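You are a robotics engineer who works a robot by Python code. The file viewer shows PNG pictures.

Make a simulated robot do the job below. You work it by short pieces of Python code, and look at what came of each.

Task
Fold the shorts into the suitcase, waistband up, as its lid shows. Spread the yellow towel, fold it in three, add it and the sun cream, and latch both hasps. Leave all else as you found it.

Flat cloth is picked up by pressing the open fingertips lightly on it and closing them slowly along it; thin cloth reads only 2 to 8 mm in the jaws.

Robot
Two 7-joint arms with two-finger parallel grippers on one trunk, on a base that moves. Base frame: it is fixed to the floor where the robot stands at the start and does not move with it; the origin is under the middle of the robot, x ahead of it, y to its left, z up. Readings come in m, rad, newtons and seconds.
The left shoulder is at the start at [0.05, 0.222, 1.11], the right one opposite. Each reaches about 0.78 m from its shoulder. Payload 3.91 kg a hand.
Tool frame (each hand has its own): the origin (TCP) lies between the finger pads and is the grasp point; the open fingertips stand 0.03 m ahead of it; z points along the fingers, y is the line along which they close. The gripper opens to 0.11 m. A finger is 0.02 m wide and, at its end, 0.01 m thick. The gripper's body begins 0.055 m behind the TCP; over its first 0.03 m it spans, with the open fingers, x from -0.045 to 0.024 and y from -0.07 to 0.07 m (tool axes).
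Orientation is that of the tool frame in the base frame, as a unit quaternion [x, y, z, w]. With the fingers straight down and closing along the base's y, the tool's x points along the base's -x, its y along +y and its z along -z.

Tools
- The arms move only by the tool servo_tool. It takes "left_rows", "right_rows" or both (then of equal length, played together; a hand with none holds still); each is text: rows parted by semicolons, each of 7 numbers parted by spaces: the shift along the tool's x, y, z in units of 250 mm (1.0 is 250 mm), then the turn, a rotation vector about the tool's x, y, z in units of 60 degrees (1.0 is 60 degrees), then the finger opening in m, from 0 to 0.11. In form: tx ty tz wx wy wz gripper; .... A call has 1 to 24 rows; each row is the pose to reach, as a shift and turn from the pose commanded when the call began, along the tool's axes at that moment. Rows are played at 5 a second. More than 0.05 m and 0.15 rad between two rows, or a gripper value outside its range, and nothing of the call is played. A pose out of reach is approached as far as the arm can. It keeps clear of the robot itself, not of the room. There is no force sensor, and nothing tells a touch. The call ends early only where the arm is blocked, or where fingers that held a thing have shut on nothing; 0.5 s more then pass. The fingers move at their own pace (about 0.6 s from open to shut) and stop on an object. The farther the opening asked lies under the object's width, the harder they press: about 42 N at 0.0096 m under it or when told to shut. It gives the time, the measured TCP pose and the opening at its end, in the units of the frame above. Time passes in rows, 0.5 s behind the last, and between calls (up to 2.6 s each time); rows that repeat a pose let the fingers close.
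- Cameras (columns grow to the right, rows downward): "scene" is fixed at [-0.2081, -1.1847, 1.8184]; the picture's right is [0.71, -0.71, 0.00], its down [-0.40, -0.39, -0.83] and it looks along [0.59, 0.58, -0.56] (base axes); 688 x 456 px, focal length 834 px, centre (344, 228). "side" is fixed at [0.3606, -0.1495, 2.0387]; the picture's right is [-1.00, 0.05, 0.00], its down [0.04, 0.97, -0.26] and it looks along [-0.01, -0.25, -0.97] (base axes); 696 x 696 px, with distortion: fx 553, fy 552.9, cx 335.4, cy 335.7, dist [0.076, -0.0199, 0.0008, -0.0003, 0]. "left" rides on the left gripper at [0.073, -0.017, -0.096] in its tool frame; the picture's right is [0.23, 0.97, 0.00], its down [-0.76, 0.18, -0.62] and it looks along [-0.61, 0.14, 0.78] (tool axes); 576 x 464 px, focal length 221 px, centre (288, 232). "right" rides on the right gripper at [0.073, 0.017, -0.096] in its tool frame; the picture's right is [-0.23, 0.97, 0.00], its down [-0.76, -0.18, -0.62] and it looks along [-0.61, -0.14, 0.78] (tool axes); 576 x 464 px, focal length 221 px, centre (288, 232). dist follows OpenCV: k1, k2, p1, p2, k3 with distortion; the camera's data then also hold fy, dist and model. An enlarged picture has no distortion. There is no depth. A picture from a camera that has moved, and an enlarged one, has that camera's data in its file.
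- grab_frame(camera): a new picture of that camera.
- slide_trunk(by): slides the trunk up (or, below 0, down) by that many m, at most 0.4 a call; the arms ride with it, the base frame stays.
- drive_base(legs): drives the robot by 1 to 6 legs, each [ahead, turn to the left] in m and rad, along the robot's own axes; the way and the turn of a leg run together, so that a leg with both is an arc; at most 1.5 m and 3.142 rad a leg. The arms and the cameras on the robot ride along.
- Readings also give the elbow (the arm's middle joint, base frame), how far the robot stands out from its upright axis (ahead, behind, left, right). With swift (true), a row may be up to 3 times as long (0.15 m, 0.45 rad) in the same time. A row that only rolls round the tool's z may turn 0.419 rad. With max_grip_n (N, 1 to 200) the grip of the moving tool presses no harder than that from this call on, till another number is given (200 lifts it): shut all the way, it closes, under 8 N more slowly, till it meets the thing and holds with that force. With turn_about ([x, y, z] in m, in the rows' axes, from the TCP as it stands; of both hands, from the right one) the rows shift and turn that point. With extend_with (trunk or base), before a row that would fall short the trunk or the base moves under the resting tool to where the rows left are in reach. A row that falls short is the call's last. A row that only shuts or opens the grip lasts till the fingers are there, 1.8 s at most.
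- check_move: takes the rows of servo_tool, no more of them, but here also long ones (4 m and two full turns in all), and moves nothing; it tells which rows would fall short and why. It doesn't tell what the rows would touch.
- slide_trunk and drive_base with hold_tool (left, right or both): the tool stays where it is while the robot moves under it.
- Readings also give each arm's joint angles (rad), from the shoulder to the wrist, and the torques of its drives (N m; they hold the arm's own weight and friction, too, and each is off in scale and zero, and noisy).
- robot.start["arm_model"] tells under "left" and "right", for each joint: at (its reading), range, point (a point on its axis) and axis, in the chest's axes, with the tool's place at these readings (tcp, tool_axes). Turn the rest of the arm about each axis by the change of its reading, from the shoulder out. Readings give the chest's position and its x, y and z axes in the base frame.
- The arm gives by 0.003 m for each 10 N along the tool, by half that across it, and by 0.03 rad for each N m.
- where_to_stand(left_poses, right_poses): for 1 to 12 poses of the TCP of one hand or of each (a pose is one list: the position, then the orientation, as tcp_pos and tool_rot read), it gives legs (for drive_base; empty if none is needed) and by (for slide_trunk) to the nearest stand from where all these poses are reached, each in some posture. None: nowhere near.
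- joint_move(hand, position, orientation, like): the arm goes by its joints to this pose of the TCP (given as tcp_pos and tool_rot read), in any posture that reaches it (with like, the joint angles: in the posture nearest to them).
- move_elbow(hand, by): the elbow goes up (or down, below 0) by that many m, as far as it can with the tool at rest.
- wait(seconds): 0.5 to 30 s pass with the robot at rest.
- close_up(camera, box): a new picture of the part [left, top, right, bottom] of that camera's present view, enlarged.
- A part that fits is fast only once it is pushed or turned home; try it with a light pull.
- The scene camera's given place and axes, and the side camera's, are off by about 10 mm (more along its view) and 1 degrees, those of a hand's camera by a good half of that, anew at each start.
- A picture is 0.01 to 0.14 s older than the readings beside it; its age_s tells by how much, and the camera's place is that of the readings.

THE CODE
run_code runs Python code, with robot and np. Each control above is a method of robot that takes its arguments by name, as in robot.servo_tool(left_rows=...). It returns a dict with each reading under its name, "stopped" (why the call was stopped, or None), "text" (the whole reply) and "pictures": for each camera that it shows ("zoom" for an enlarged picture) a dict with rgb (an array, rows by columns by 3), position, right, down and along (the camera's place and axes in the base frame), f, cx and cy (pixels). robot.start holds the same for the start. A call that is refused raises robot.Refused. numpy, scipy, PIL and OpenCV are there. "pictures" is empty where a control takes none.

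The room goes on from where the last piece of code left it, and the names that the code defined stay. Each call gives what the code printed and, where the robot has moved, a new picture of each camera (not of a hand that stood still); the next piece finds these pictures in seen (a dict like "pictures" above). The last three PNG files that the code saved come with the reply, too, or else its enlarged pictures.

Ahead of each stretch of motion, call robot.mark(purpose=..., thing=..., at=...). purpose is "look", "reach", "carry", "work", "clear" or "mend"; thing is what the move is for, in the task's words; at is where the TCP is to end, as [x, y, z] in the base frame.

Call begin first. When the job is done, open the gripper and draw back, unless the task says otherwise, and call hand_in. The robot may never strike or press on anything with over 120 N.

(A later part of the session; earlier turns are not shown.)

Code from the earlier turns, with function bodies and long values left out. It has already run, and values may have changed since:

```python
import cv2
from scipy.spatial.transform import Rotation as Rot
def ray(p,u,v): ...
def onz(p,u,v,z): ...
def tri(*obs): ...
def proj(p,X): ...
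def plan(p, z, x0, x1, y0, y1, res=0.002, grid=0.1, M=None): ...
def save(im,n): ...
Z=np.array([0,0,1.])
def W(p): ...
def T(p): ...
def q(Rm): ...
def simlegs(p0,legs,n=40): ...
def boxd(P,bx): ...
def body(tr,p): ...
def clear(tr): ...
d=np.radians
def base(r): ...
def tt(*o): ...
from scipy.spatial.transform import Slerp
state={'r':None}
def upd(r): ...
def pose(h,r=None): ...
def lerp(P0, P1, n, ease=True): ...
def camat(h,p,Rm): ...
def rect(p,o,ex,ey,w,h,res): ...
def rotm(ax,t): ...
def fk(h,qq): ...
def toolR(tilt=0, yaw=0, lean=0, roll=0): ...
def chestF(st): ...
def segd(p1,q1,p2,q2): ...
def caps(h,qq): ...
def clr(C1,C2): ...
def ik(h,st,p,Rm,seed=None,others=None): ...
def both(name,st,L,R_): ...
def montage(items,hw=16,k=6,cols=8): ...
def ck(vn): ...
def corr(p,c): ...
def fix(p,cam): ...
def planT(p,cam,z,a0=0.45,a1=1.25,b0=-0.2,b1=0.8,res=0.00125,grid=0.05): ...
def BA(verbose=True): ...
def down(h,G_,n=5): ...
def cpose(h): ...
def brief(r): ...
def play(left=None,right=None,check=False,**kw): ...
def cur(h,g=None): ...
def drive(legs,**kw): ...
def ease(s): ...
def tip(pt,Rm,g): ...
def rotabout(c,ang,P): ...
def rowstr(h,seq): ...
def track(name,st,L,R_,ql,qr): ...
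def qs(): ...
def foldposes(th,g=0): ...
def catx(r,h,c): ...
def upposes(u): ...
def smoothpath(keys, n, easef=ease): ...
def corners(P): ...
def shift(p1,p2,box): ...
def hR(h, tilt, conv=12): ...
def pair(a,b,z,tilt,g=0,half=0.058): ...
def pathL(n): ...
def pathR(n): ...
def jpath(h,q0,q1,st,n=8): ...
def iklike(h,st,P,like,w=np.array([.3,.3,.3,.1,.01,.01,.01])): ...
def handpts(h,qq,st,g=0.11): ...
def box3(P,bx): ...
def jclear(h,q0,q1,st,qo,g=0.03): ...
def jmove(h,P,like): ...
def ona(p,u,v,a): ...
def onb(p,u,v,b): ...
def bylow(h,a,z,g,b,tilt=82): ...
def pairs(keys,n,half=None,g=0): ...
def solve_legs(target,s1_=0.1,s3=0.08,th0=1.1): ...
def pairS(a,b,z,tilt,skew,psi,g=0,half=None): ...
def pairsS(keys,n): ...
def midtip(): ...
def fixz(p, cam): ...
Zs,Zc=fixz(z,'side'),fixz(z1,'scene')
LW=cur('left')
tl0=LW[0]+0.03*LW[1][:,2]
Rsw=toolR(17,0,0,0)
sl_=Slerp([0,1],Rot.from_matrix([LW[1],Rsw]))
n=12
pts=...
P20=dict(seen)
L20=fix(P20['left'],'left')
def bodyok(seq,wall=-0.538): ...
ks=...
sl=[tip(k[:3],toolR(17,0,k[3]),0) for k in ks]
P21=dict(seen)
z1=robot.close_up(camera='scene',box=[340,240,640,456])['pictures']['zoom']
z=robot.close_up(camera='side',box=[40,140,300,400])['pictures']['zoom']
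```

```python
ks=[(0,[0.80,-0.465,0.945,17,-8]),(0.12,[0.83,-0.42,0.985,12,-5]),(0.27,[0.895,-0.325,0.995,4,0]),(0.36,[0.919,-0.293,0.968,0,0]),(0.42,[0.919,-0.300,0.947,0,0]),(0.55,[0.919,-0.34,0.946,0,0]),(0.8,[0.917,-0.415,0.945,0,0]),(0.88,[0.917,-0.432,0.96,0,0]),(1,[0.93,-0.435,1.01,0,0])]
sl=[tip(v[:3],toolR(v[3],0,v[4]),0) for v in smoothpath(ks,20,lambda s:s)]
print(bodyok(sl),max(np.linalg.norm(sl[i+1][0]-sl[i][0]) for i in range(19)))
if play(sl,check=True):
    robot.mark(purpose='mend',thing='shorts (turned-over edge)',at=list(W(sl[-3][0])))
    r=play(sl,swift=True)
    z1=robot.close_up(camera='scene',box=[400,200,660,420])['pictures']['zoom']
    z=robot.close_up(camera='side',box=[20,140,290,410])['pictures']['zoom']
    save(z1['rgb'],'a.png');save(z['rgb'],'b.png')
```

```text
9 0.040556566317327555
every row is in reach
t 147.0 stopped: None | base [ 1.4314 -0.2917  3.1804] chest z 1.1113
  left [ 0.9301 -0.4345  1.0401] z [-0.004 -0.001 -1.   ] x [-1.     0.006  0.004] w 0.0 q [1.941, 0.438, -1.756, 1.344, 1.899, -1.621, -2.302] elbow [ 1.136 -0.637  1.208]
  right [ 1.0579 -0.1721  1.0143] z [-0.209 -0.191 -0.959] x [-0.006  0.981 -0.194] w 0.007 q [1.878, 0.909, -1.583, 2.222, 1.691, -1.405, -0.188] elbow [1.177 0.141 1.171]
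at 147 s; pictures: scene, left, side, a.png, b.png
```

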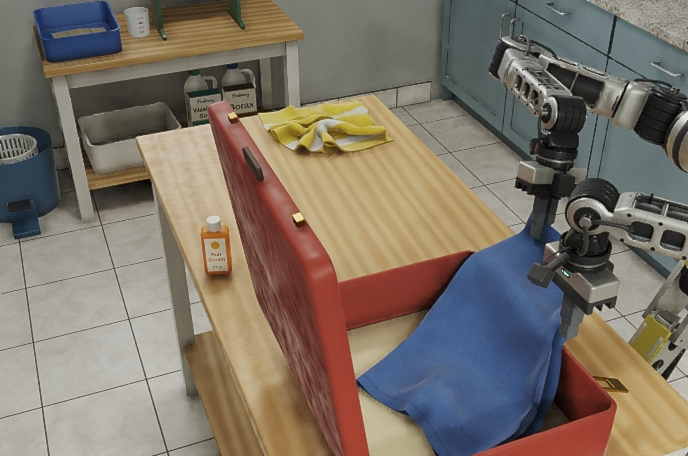

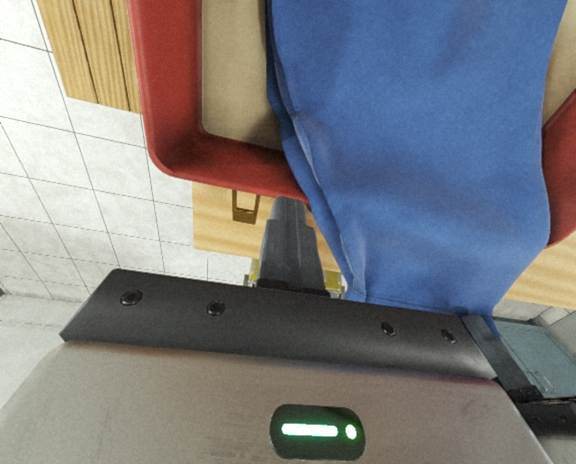

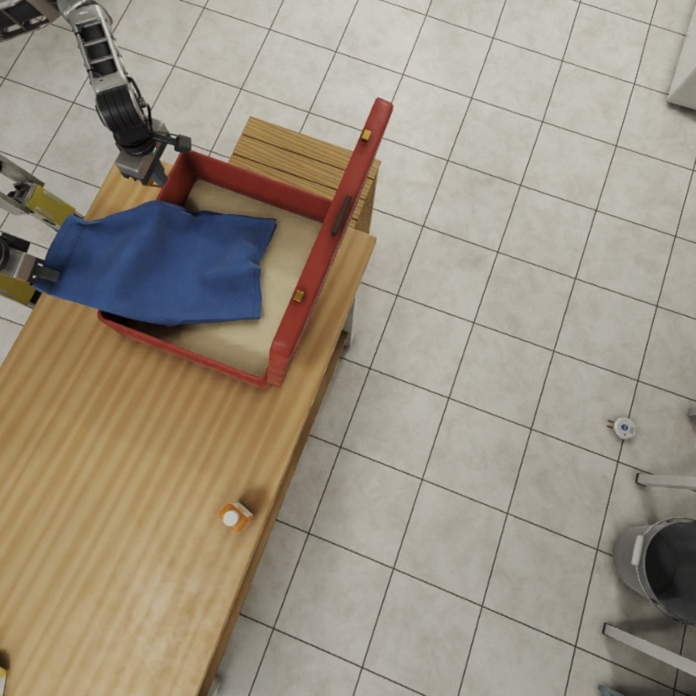

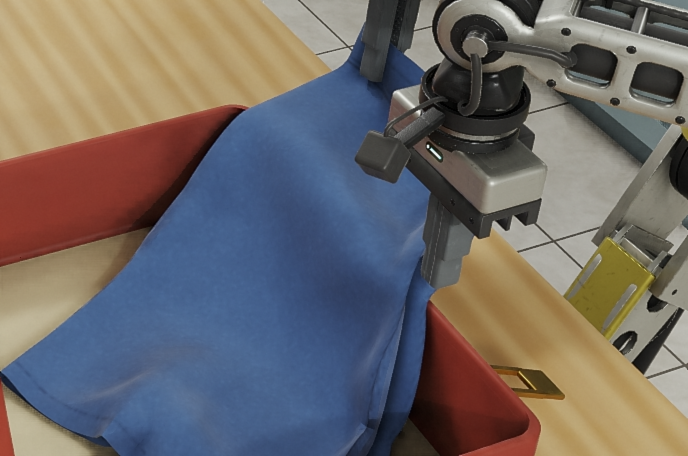

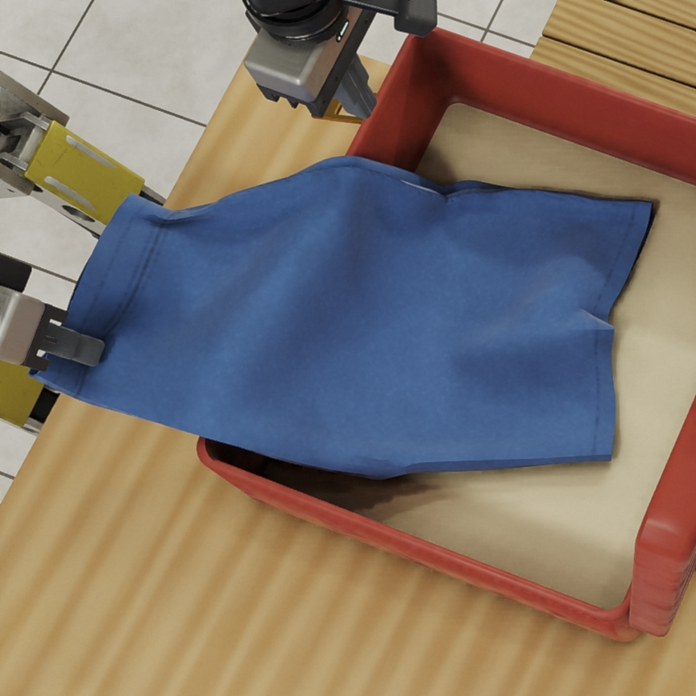

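```python
P22=dict(seen)
s20,d20=fix(P20['scene'],'scene'),fix(P20['side'],'side')
print('corner',tt((s20,608,289),(d20,71.5,214)))
save(cv2.resize(P20['scene']['rgb'][230:330,530:640],None,fx=6,fy=6,interpolation=cv2.INTER_CUBIC),'a.png')
E=tip([1.05,-0.385,0.978],hR('left',42),0.075)
c=cur('left');t0=c[0]+0.03*c[1][:,2];sl_=Slerp([0,1],Rot.from_matrix([c[1],E[1]]));n=9
pts=smoothpath([(0,t0),(0.55,[1.02,-0.425,1.01]),(1,[1.05,-0.385,0.978])],n)
sl=[tip(p,sl_(ease((i+1)/n)).as_matrix(),0.075*min(1,(i+1)/7)) for i,p in enumerate(pts)]
if play(sl,check=True):
    robot.mark(purpose='reach',thing='shorts (waistband)',at=list(W(E[0])))
    r=play(sl,swift=True)
```

```text
corner (array([ 1.0979, -0.3205,  0.9557]), [0.0008, 0.0008])
every row is in reach
t 149.2 stopped: None | base [ 1.4314 -0.2917  3.1804] chest z 1.1113
  left [ 1.0684 -0.3905  0.9998] z [-0.652  0.212 -0.728] x [-0.141 -0.977 -0.158] w 0.075 q [1.988, 0.737, -1.841, 2.512, 0.986, -1.257, 0.243] elbow [ 1.183 -0.712  1.201]
  right [ 1.0582 -0.1724  1.0146] z [-0.212 -0.191 -0.958] x [-0.006  0.981 -0.194] w 0.007 q [1.878, 0.908, -1.583, 2.222, 1.693, -1.405, -0.188] elbow [1.177 0.141 1.171]
at 149 s; pictures: scene, left, side, a.png
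```

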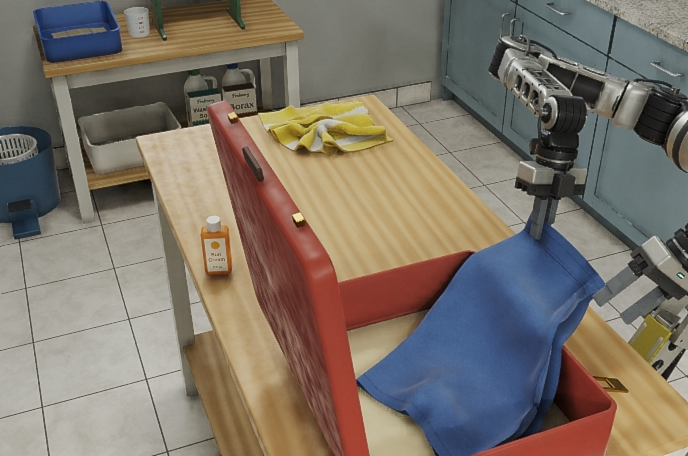

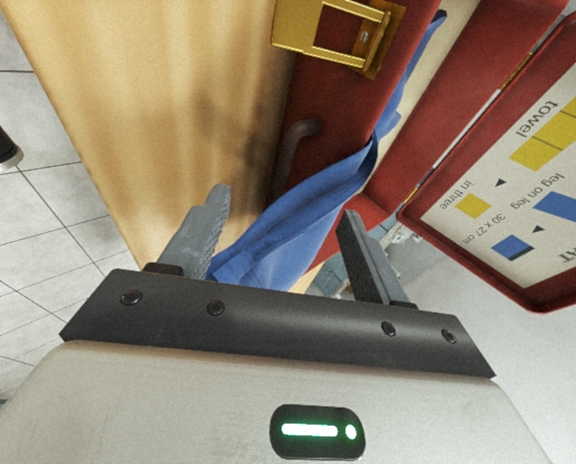

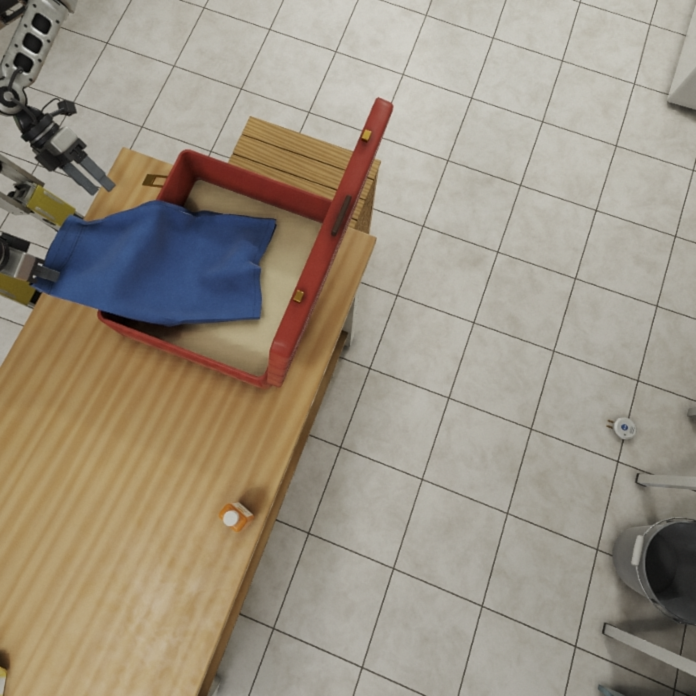

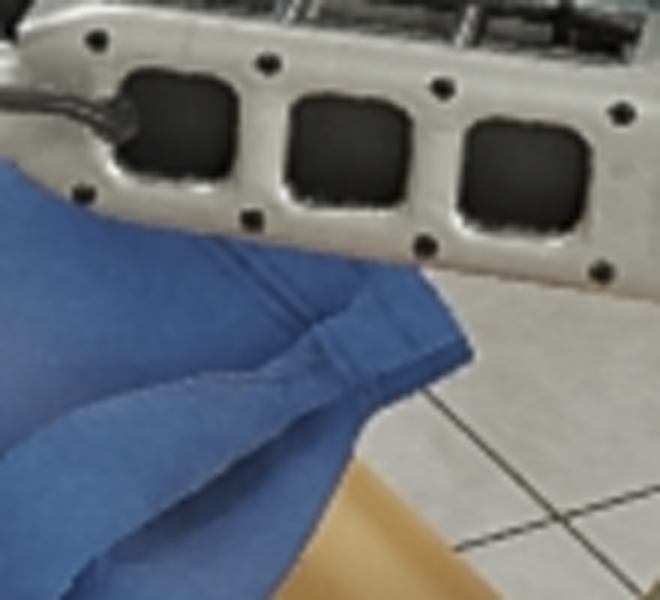

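```python
Rg_=hR('left',42)
sl=[tip([1.051,-0.370,0.966],Rg_,0.10),tip([1.052,-0.345,0.961],Rg_,0.108),tip([1.053,-0.315,0.960],Rg_,0.108),tip([1.053,-0.294,0.960],Rg_,0.108)]
for g,z_ in[(0.085,0.962),(0.06,0.965),(0.038,0.968),(0.018,0.97),(0,0.971),(0,0.971)]: sl.append(tip([1.053,-0.293,z_],Rg_,g))
if play(sl,check=True):
    robot.mark(purpose='work',thing='shorts (grip the waistband)',at=list(W(sl[-1][0])))
    r=play(sl)
```

```text
every row is in reach
t 152.0 stopped: None | base [ 1.4314 -0.2917  3.1804] chest z 1.1113
  left [ 1.0718 -0.2982  0.9933] z [-0.654  0.207 -0.727] x [-0.136 -0.978 -0.156] w 0.006 q [1.93, 0.328, -1.768, 2.334, 0.997, -1.382, 0.449] elbow [ 1.124 -0.606  1.209]
  right [ 1.0581 -0.172   1.0145] z [-0.212 -0.191 -0.958] x [-0.006  0.981 -0.194] w 0.007 q [1.878, 0.909, -1.583, 2.222, 1.693, -1.405, -0.188] elbow [1.177 0.141 1.171]
at 152 s; pictures: scene, left, side
```

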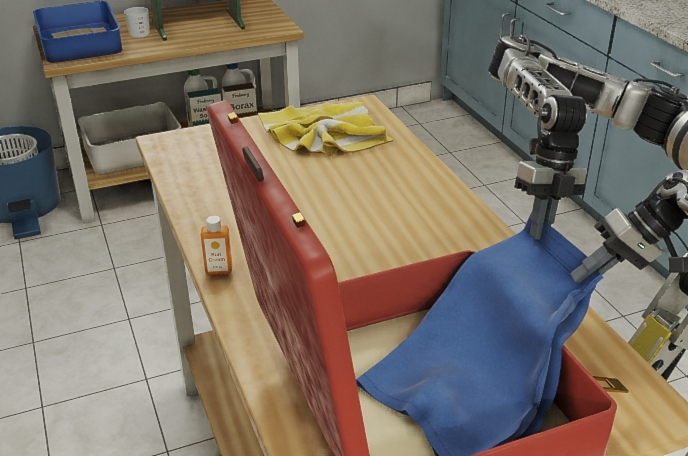

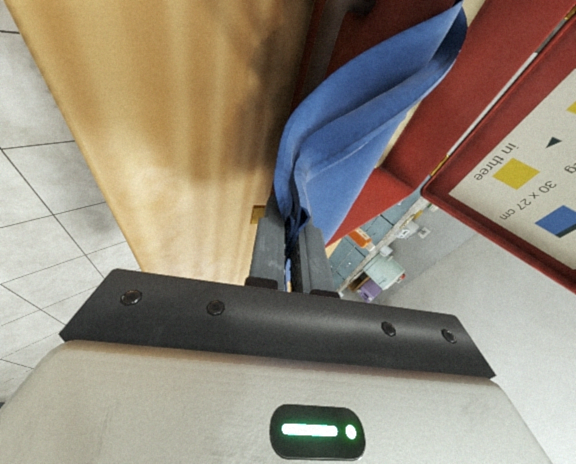

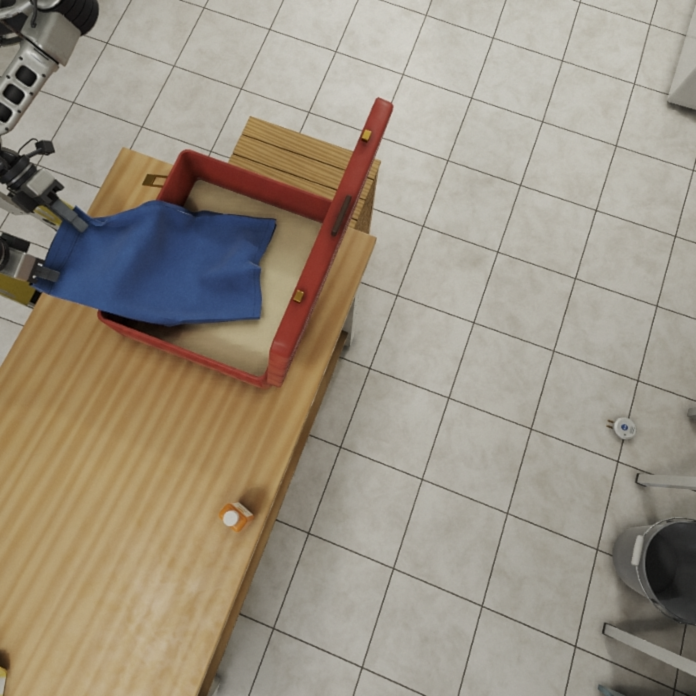

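```python
def camball(h,P):
    sg=-1 if h=='left' else 1;return P[0]+P[1]@np.array([0.084,sg*0.02,-0.11])
WALLS=[(0.583,0.95,-0.141,-0.13,0.85,0.957),(0.583,0.95,-0.55,-0.539,0.85,0.957),(0.939,0.95,-0.55,-0.13,0.85,0.957),(0.583,0.595,-0.55,-0.13,0.85,0.957)]
def wallclr(h,seq):
    m=9
    for P in seq:
        p,Rm,g=P;L=np.array([[x,y,z] for x in np.linspace(-.045,.024,5) for y in np.linspace(-.07,.07,9) for z in(-.055,-.07,-.085,-.1)]+[[x,s*(g/2+t),z] for x in(-.01,.01) for s in(-1,1) for t,z in((0,.03),(.01,.03),(.012,.005),(.02,0),(.02,-.03))]);Q=p+L@Rm.T
        for b in WALLS: m=min(m,box3(Q,b),box3(camball(h,P)[None],b)-0.028)
    return round(m,4)
def pairY(a,b,z,yaw,tl,tr_,cl=12,cr=12,g=0,half=0.058):
    Rz=rotm(Z,d(yaw));c=np.array([a,b,z])
    return tip(c+Rz@np.array([0,-half,0]),Rz@hR('left',tl,cl),g),tip(c+Rz@np.array([0,half,0]),Rz@hR('right',tr_,cr),g)
m=midtip();print(m)
keys=[(0,[*m,0,42,12,12,12]),(0.2,[0.99,-0.245,1.045,3,18,8,12,12]),(0.38,[0.905,-0.262,1.075,6,8,6,13,10]),(0.58,[0.825,-0.28,1.035,8,14,15,14,9]),(0.8,[0.765,-0.295,0.975,10,24,27,15,8]),(1,[0.732,-0.302,0.915,10,30,34,15,7])]
o=[pairY(*v) for v in smoothpath(keys,21)];sl=[x[0] for x in o];sr=[x[1] for x in o]
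print(wallclr('left',sl),wallclr('right',sr))
if min(wallclr('left',sl),wallclr('right',sr))>0.008 and play(sl,sr,check=True):
    robot.mark(purpose='work',thing='shorts (fold the waistband over)',at=list(W(sr[-1][0])))
    r=play(sl,sr)
    z1=robot.close_up(camera='scene',box=[330,220,630,456])['pictures']['zoom']
    z=robot.close_up(camera='side',box=[90,150,330,390])['pictures']['zoom']
    save(z1['rgb'],'a.png');save(z['rgb'],'b.png')
```

```text
[ 1.0525 -0.235   0.9783]
0.062 0.0255
every row is in reach
t 156.7 stopped: None | base [ 1.4314 -0.2917  3.1804] chest z 1.1107
  left [ 0.7569 -0.3631  0.9401] z [-0.521  0.174 -0.836] x [ 0.039 -0.973 -0.227] w 0.006 q [1.599, 0.155, -1.691, 0.853, 1.447, -0.958, -0.733] elbow [ 1.096 -0.556  1.117]
  right [ 0.7379 -0.2388  0.9396] z [-0.524 -0.217 -0.824] x [-0.239  0.966 -0.102] w 0.0068 q [1.585, 0.22, -1.672, 0.834, 1.466, -0.927, -1.068] elbow [ 1.078 -0.04   1.113]
at 157 s; pictures: scene, right, left, side, a.png, b.png
```

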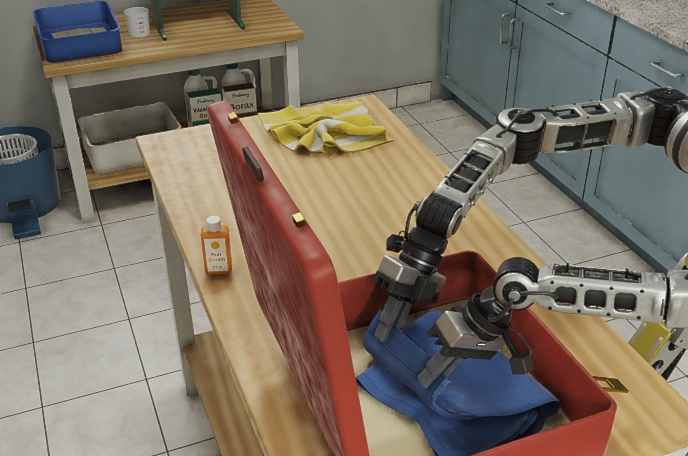

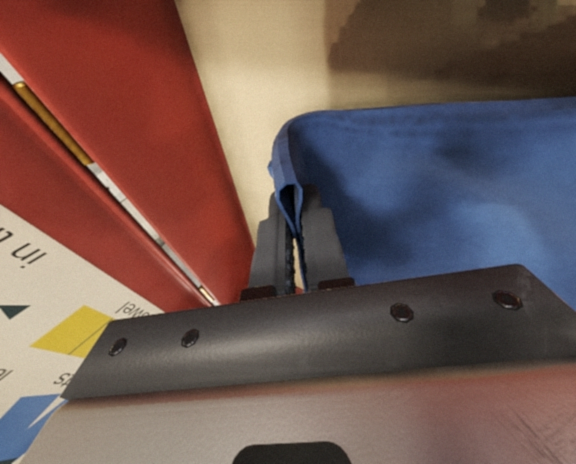

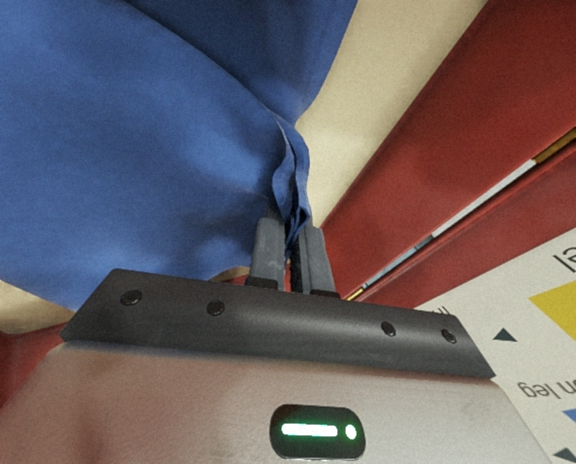

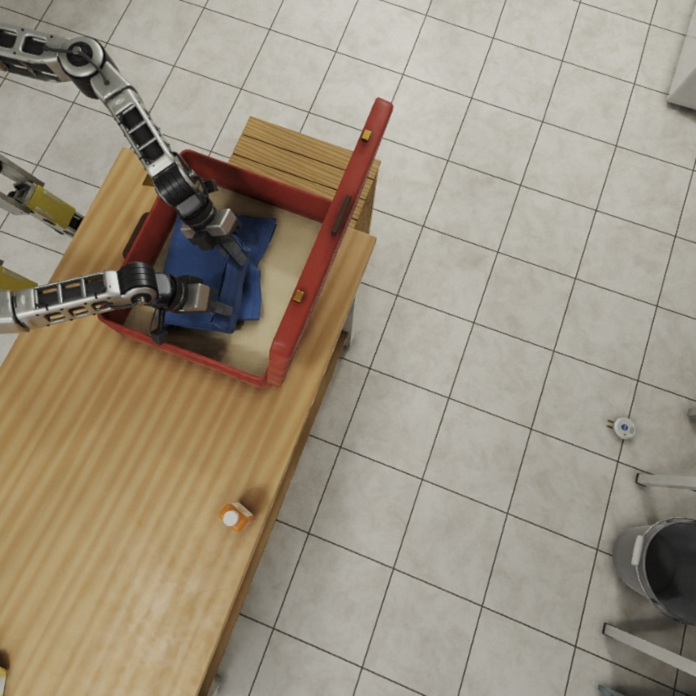

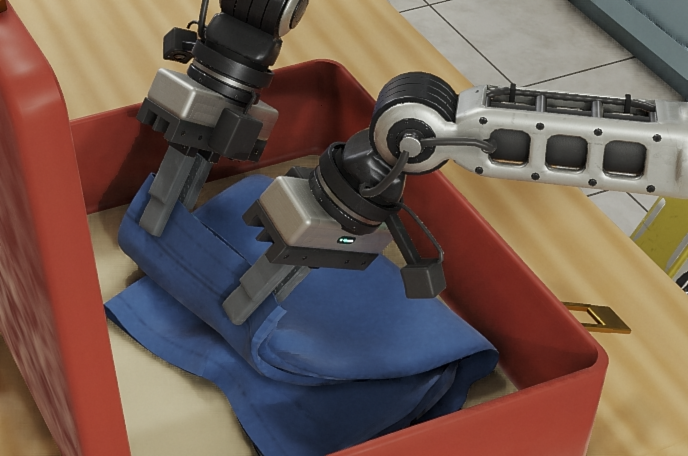

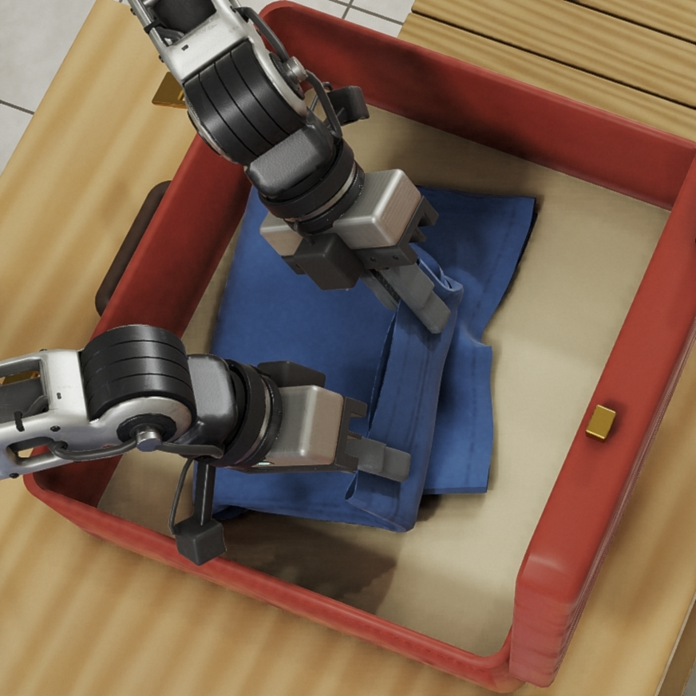

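```python
keys=[(0.724,-0.304,0.916,32,36,0.02),(0.708,-0.307,0.922,36,40,0.045),(0.690,-0.31,0.927,41,45,0.066),(0.677,-0.312,0.93,45,49,0.07),(0.675,-0.312,0.945,46,50,0.07),(0.69,-0.31,0.975,46,50,0.07),(0.72,-0.308,1.005,46,48,0.07),(0.755,-0.305,1.03,45,46,0.07),(0.795,-0.30,1.05,44,44,0.07),(0.835,-0.297,1.065,42,42,0.07),(0.87,-0.295,1.075,40,40,0.07)]
o=[pairY(a,b,z_,10-0.9*max(0,i-4)*1.6,tl,tr_,15,7,g,0.058+0.012*max(0,i-5)) for i,(a,b,z_,tl,tr_,g) in enumerate(keys)];sl=[x[0] for x in o];sr=[x[1] for x in o]
print(wallclr('left',sl),wallclr('right',sr))
if min(wallclr('left',sl),wallclr('right',sr))>0.008 and play(sl,sr,check=True):
    robot.mark(purpose='clear',thing='shorts',at=list(W(sr[-1][0])))
    r=play(sl,sr,swift=True)
    z1=robot.close_up(camera='scene',box=[330,220,630,456])['pictures']['zoom']
    z=robot.close_up(camera='side',box=[90,150,330,390])['pictures']['zoom']
    save(z1['rgb'],'a.png');save(z['rgb'],'b.png');save(planT(z,'side',0.875,0.55,1.0,-0.58,-0.1,0.0007),'c.png')
```

```text
0.0528 0.0144
every row is in reach
t 159.9 stopped: None | base [ 1.4314 -0.2917  3.1804] chest z 1.1114
  left [ 0.8921 -0.4198  1.0973] z [-0.631  0.241 -0.737] x [-0.139 -0.97  -0.198] w 0.0704 q [2.004, 0.691, -1.716, 1.765, 1.428, -1.068, -0.501] elbow [ 1.177 -0.701  1.21 ]
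  right [ 0.886  -0.173   1.0978] z [-0.639 -0.142 -0.756] x [-0.105  0.99  -0.098] w 0.0696 q [2.012, 0.728, -1.703, 1.796, 1.356, -1.215, -0.457] elbow [1.154 0.101 1.209]
at 160 s; pictures: scene, right, left, side, a.png, b.png, c.png
```

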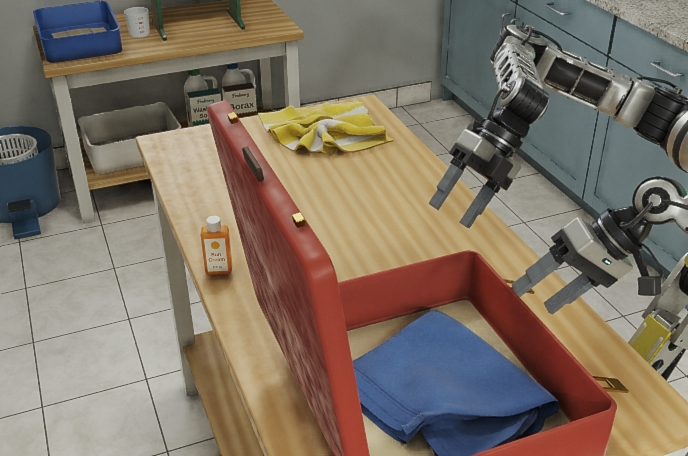

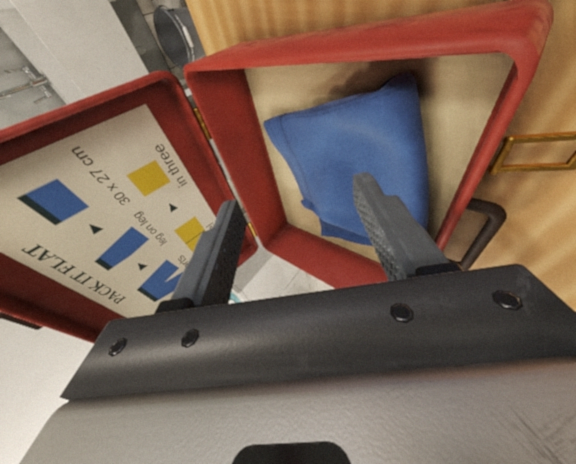

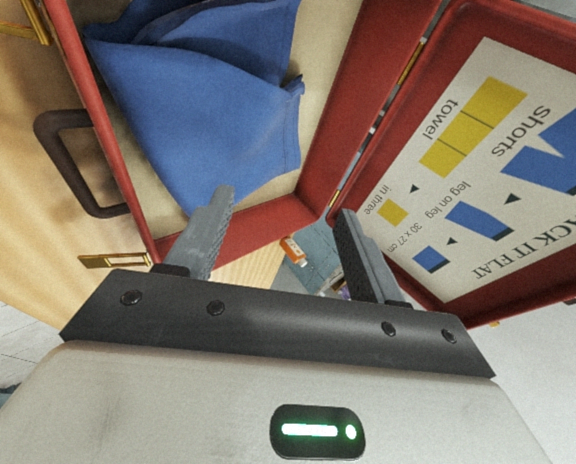

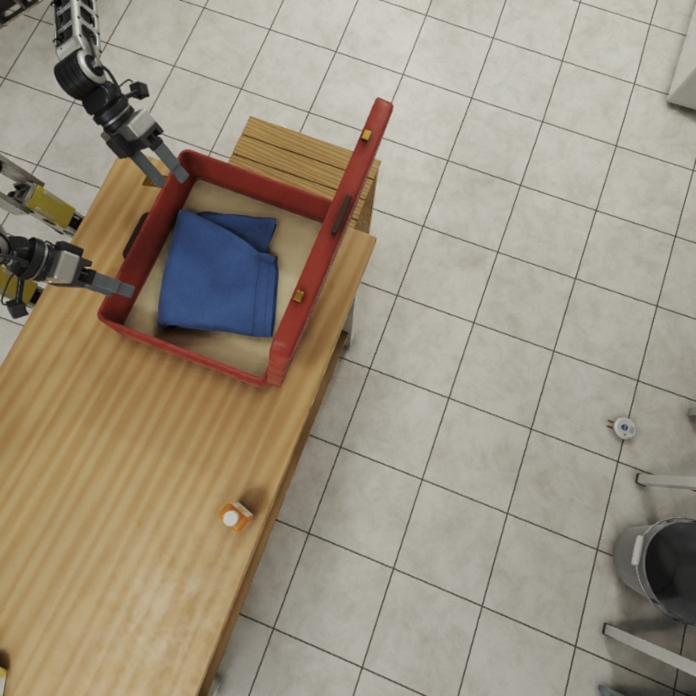

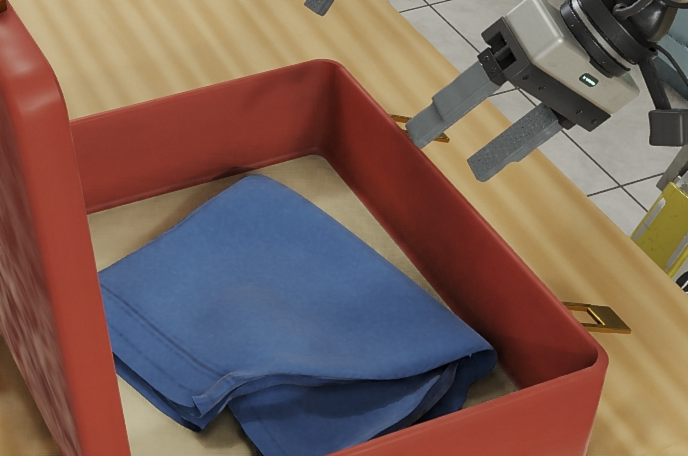

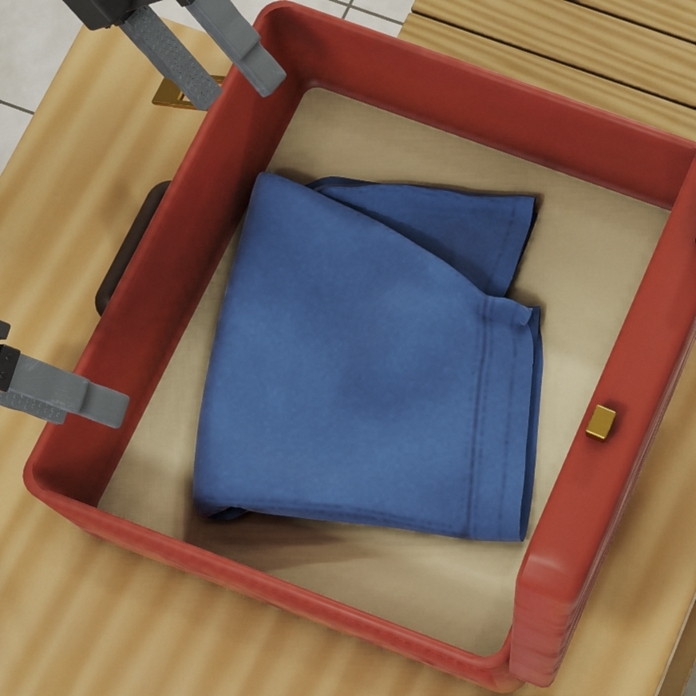

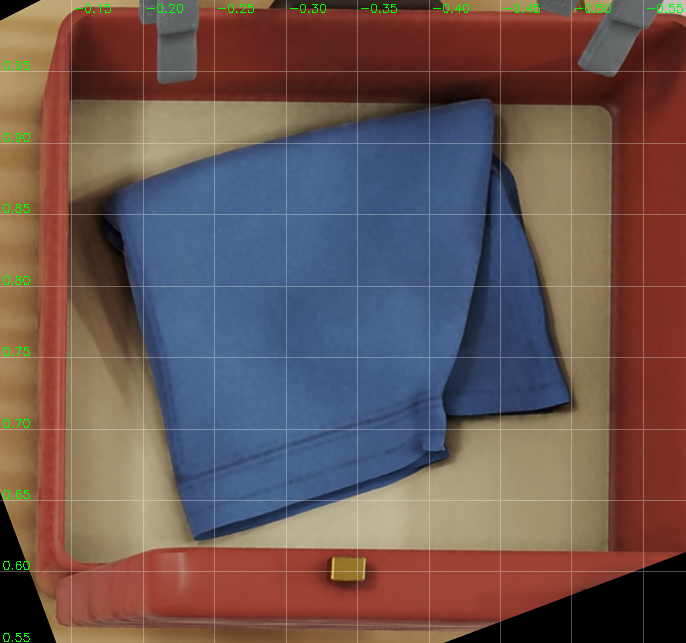

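```python
P23=dict(seen);Zs23=fix(z,'side');Zc23=fix(z1,'scene')
zl=robot.close_up(camera='left',box=[180,0,400,200])['pictures']['zoom']
zr=robot.close_up(camera='right',box=[250,60,450,260])['pictures']['zoom']
zc=robot.close_up(camera='scene',box=[350,350,510,456])['pictures']['zoom']
m=cv2.inRange(cv2.cvtColor(planT(z,'side',0.875,0.55,1.0,-0.58,-0.1,0.001,0),cv2.COLOR_RGB2HSV),(95,90,20),(125,255,255))
cs=max(cv2.findContours(m,0,1)[0],key=cv2.contourArea);print(cv2.minAreaRect(cs),cv2.contourArea(cs))
print('waist seam corner',tt((Zs23,524,540),(fix(P23['left'],'left'),300,168),(fix(P23['right'],'right'),265,122)))
print('waist outer corner',tt((Zs23,540,307),(Zc23,200,431)),tt((Zs23,532,308),(Zc23,200,418)))
print('fold outer',tt((Zs23,262,175),(Zc23,493,352)))
```

```text
((238.67922973632812, 219.7242431640625), (257.83941650390625, 279.6979675292969), 75.5999755859375) 65740.0
waist seam corner (array([ 0.6242, -0.2374,  0.871 ]), [0.002, 0.0042, 0.0049])
waist outer corner (array([ 0.682 , -0.4175,  0.8645]), [0.0007, 0.0007]) (array([ 0.685 , -0.4117,  0.872 ]), [0.0012, 0.0012])
fold outer (array([ 0.9285, -0.4415,  0.8741]), [0.0002, 0.0002])
at 160 s; pictures: 166_zoom.png, 167_zoom.png, 168_zoom.png
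```

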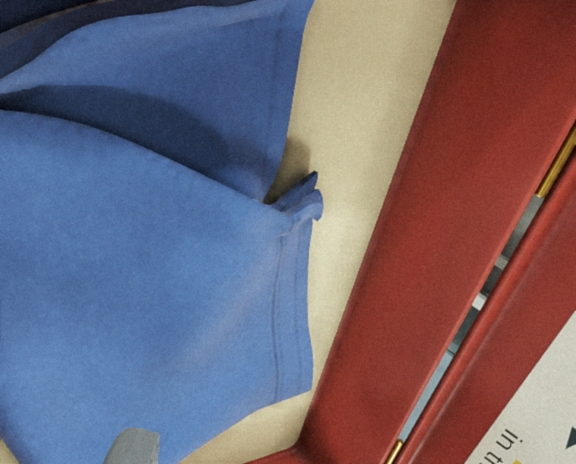

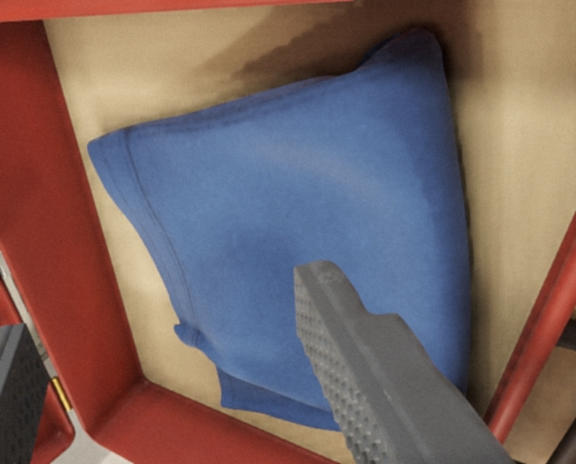

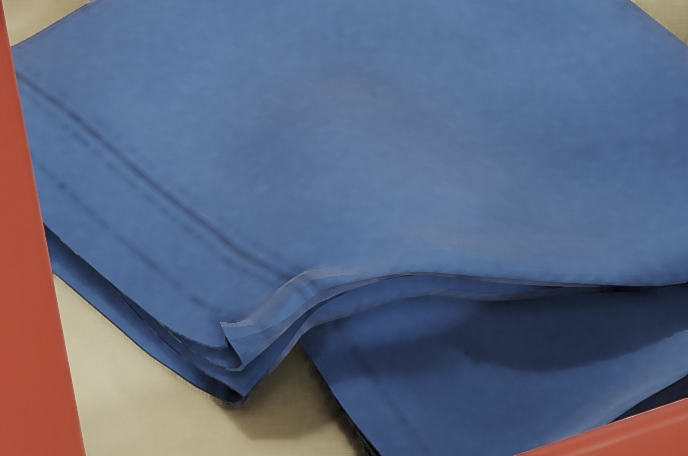

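```python
Rd=toolR(32,14);c=cur('right');t0=c[0]+0.03*c[1][:,2];sl_=Slerp([0,1],Rot.from_matrix([c[1],Rd]));n=11
pts=smoothpath([(0,t0),(0.5,[0.80,-0.265,0.99]),(0.8,[0.763,-0.303,0.915]),(1,[0.76,-0.305,0.879])],n)
sr=[tip(p,sl_(ease(min(1,(i+1)/8))).as_matrix(),0.07+0.03*min(1,(i+1)/7)) for i,p in enumerate(pts)]
print(wallclr('right',sr))
ql,qr=qs();b0=base(state['r']);st=(b0[0],b0[1],b0[2],1.11)
for P in sr[2::3]:
    qr,e=ik('right',st,P[0],P[1],seed=qr);print(round(clr(caps('left',ql),caps('right',qr)),3),end=' ')
if wallclr('right',sr)>0.008 and play(right=sr,check=True):
    robot.mark(purpose='mend',thing='shorts (waistband onto the legs)',at=list(W(sr[-1][0])))
    r=play(right=sr,swift=True);print(sr[-1][0])
```

```text
0.0588
0.126 0.062 0.069 every row is in reach
t 162.5 stopped: None | base [ 1.4314 -0.2917  3.1804] chest z 1.111
  left [ 0.8917 -0.4195  1.0973] z [-0.631  0.241 -0.737] x [-0.139 -0.97  -0.198] w 0.0704 q [2.004, 0.688, -1.714, 1.759, 1.431, -1.068, -0.506] elbow [ 1.177 -0.701  1.21 ]
  right [ 0.775  -0.3017  0.9046] z [-0.517 -0.132 -0.846] x [-0.822 -0.201  0.533] w 0.0999 q [1.618, 0.086, -1.869, 0.915, 1.41, -0.923, -2.382] elbow [ 1.077 -0.08   1.119]
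[ 0.7754 -0.3012  0.9044]
at 163 s; pictures: scene, right, side
```

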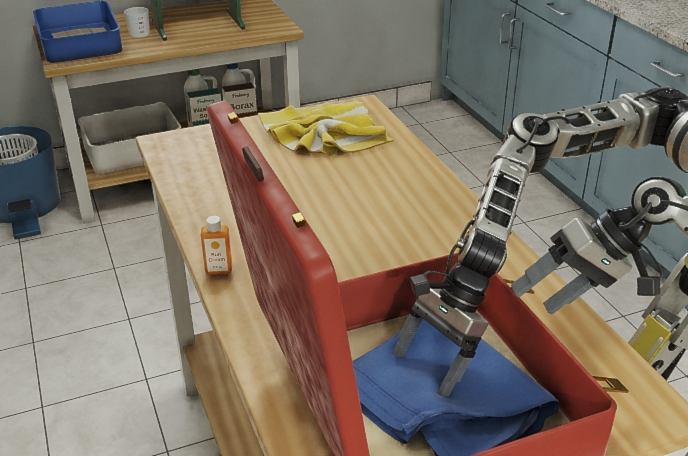

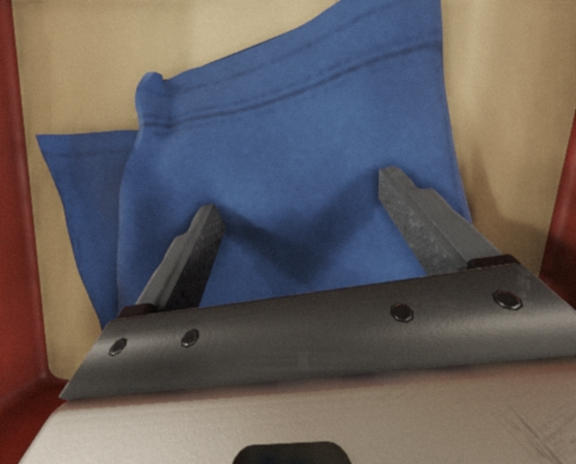

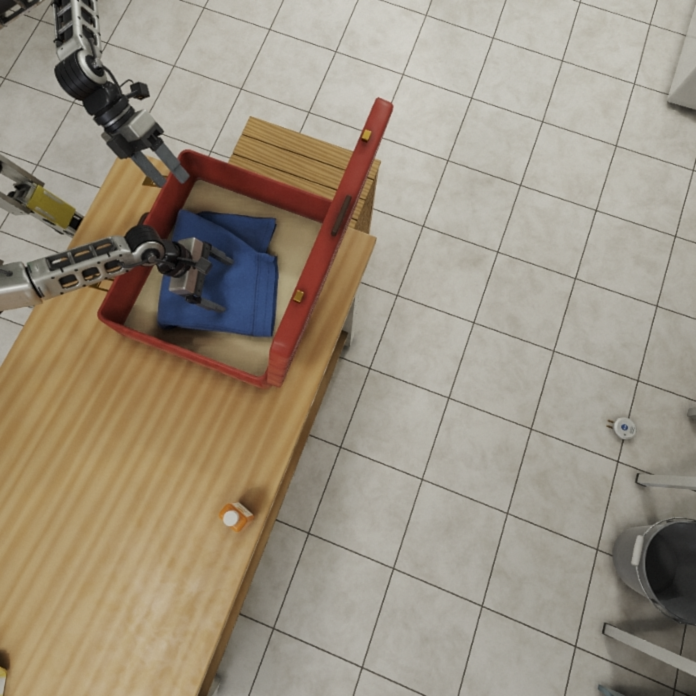

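```python
P24=dict(seen)
u=np.array([np.cos(d(12)),np.sin(d(12)),0]);c0=np.array([0.76,-0.305,0.8755])
sr=[tip(c0+u*s,Rd,0.10) for s in(0,0.005,0.012,0.019,0.025)]
robot.mark(purpose='mend',thing='shorts (waistband onto the legs)',at=list(W(sr[-1][0])))
r=play(right=sr);print(sr[-1][0])
z=robot.close_up(camera='side',box=[90,150,330,390])['pictures']['zoom']
save(planT(z,'side',0.875,0.55,1.0,-0.58,-0.1,0.0007),'c.png')
```

```text
t 163.8 stopped: None | base [ 1.4314 -0.2917  3.1804] chest z 1.111
  left [ 0.8917 -0.4195  1.0975] z [-0.631  0.241 -0.737] x [-0.139 -0.97  -0.198] w 0.0704 q [2.004, 0.688, -1.714, 1.759, 1.431, -1.068, -0.506] elbow [ 1.177 -0.701  1.21 ]
  right [ 0.7996 -0.2962  0.9015] z [-0.517 -0.132 -0.846] x [-0.822 -0.201  0.533] w 0.0999 q [1.646, 0.166, -1.894, 1.112, 1.339, -0.927, -2.241] elbow [ 1.078 -0.055  1.127]
[ 0.7999 -0.296   0.9009]
at 164 s; pictures: scene, right, side, c.png
```

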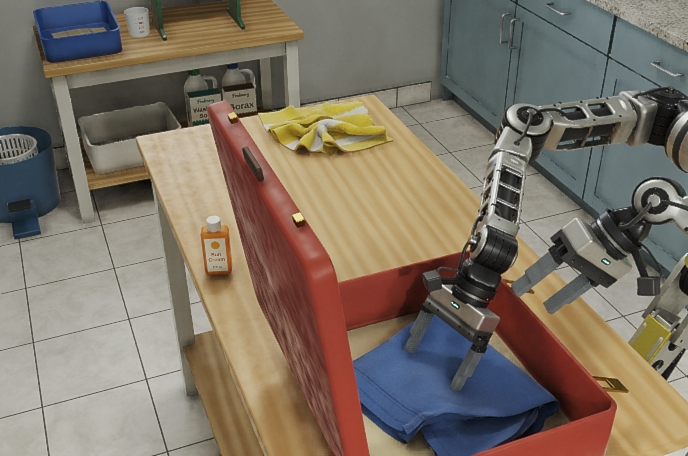

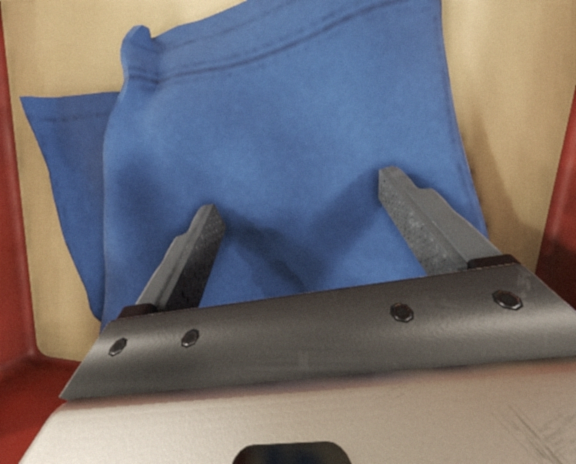

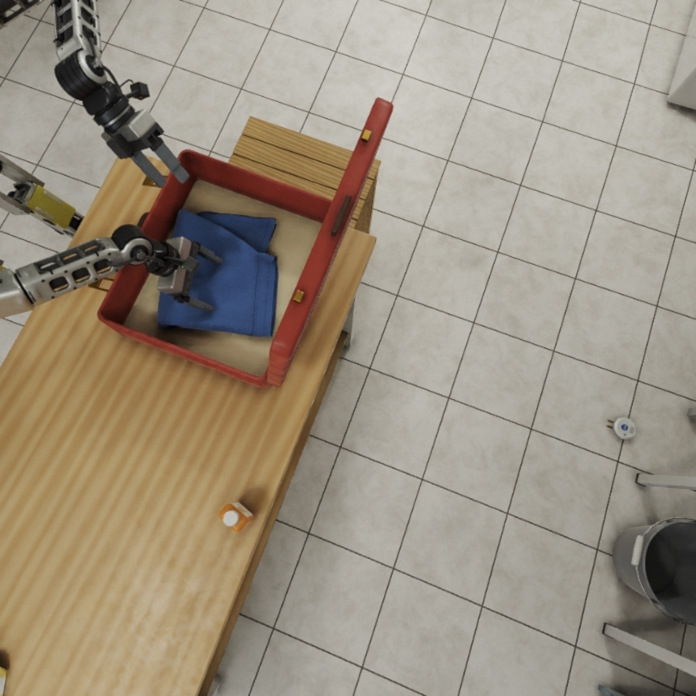

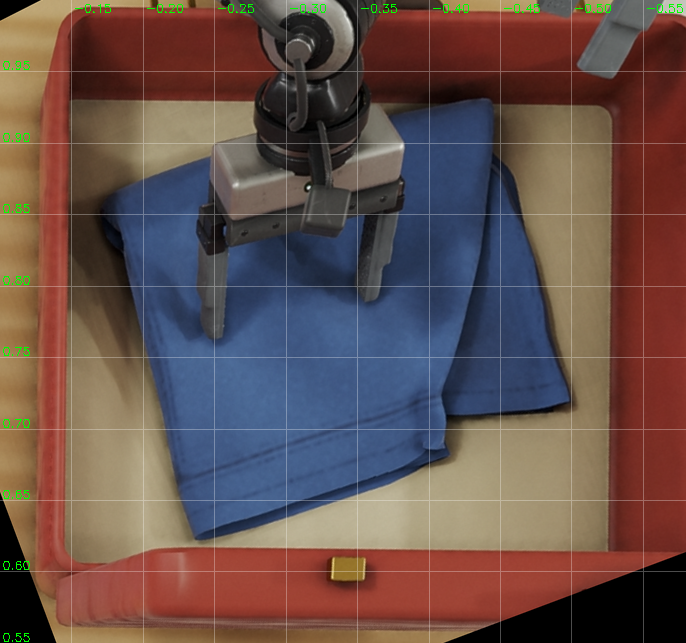

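```python
c1=c0+u*0.025;c1[2]=0.8718
sr=[tip(c1+u*s,Rd,0.10) for s in(0,0.004,0.01,0.015,0.02)]
r=play(right=sr);print(sr[-1][0],r['right_joint torques'])
z=robot.close_up(camera='side',box=[90,150,330,390])['pictures']['zoom']
save(planT(z,'side',0.875,0.55,1.0,-0.58,-0.1,0.0007),'c.png')
```

```text
t 165.3 stopped: None | base [ 1.4314 -0.2917  3.1804] chest z 1.1089
  left [ 0.8917 -0.4195  1.0976] z [-0.631  0.241 -0.737] x [-0.139 -0.97  -0.198] w 0.0704 q [2.007, 0.688, -1.712, 1.756, 1.436, -1.072, -0.51] elbow [ 1.177 -0.7    1.209]
  right [ 0.8189 -0.2926  0.898 ] z [-0.517 -0.132 -0.846] x [-0.821 -0.2    0.534] w 0.0999 q [1.686, 0.209, -1.941, 1.243, 1.311, -0.918, -2.138] elbow [ 1.08  -0.041  1.136]
[ 0.8194 -0.2918  0.8972] [14.11, 0.32, 5.35, -1.26, -0.08, 0.19, -0.09]
at 165 s; pictures: scene, right, side, c.png
```

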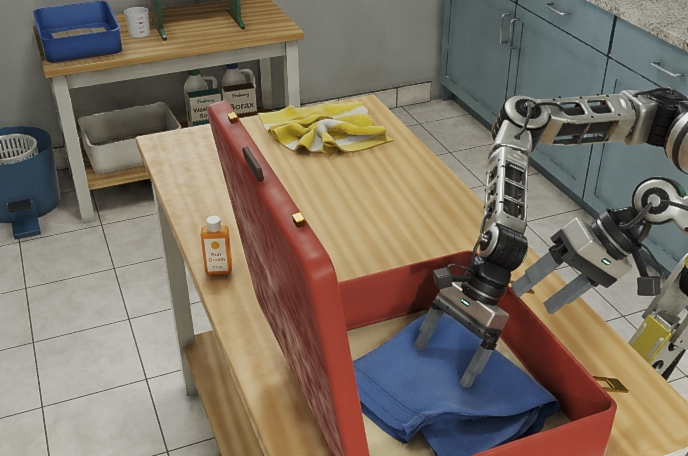

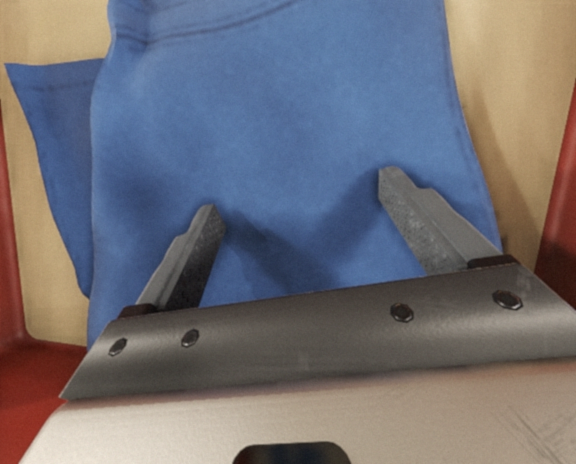

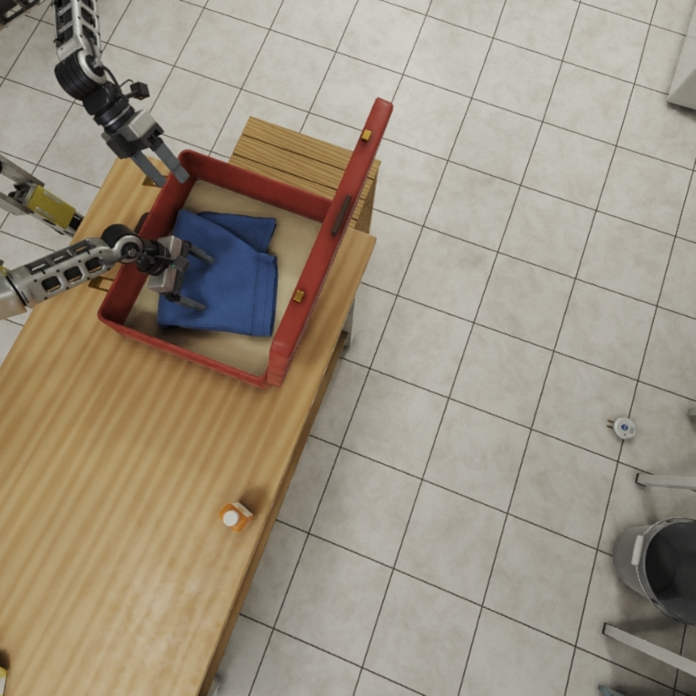

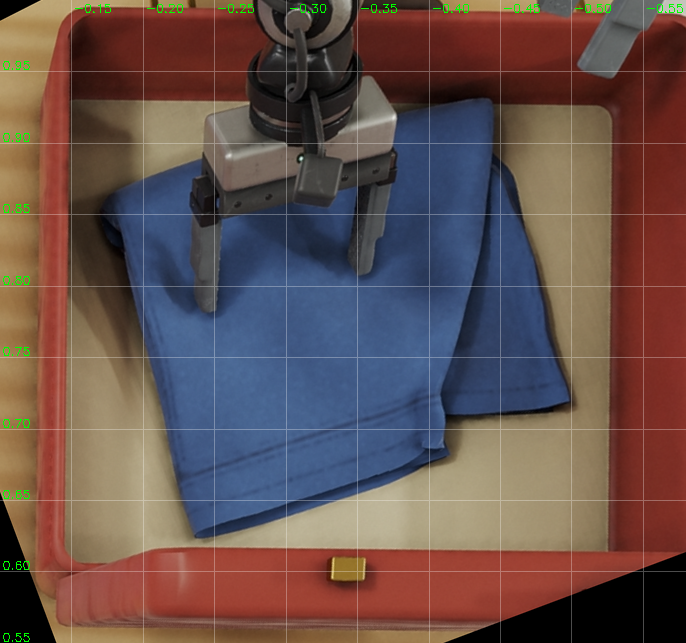

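```python
P25=dict(seen)
print('outer hem corner',tt((fix(P25['right'],'right'),6,64),(Zs23,536,198),(fix(P24['right'],'right'),36,136)))
c2=c0+u*0.045;Rd2=toolR(10,14)
sr=[tip([c2[0]-0.002,c2[1],0.8705],toolR(25,14),0.1),tip([c2[0]-0.004,c2[1],0.868],toolR(17,14),0.1)]
c2=np.array([c2[0]-0.005,c2[1],0.864])
sr+=[tip(c2+u*s,Rd2,0.10) for s in(0,0.004,0.011,0.018,0.024)]
print(wallclr('right',sr+[tip(c2+u*0.045,Rd2,0.1)]))
r=play(right=sr);print(sr[-1][0],r['right_joint torques'])
z=robot.close_up(camera='side',box=[90,150,330,390])['pictures']['zoom']
save(planT(z,'side',0.875,0.55,1.0,-0.58,-0.1,0.0007),'c.png')
```

```text
outer hem corner (array([ 0.7211, -0.5021,  0.8697]), [0.0006, 0.0023, 0.0018])
0.0192
t 167.1 stopped: None | base [ 1.4314 -0.2917  3.1804] chest z 1.1089
  left [ 0.8918 -0.4196  1.0974] z [-0.631  0.241 -0.737] x [-0.139 -0.97  -0.198] w 0.0704 q [2.007, 0.688, -1.712, 1.758, 1.436, -1.072, -0.51] elbow [ 1.177 -0.7    1.209]
  right [ 0.8273 -0.2912  0.8962] z [-0.174 -0.046 -0.984] x [-0.954 -0.238  0.18 ] w 0.0999 q [1.611, 0.031, -1.796, 0.791, 1.663, -1.286, -2.587] elbow [ 1.078 -0.095  1.116]
[ 0.8275 -0.2894  0.8935] [13.56, 0.19, 3.33, -0.32, 0.35, -0.35, -0.02]
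at 168 s; pictures: scene, right, side, c.png
```

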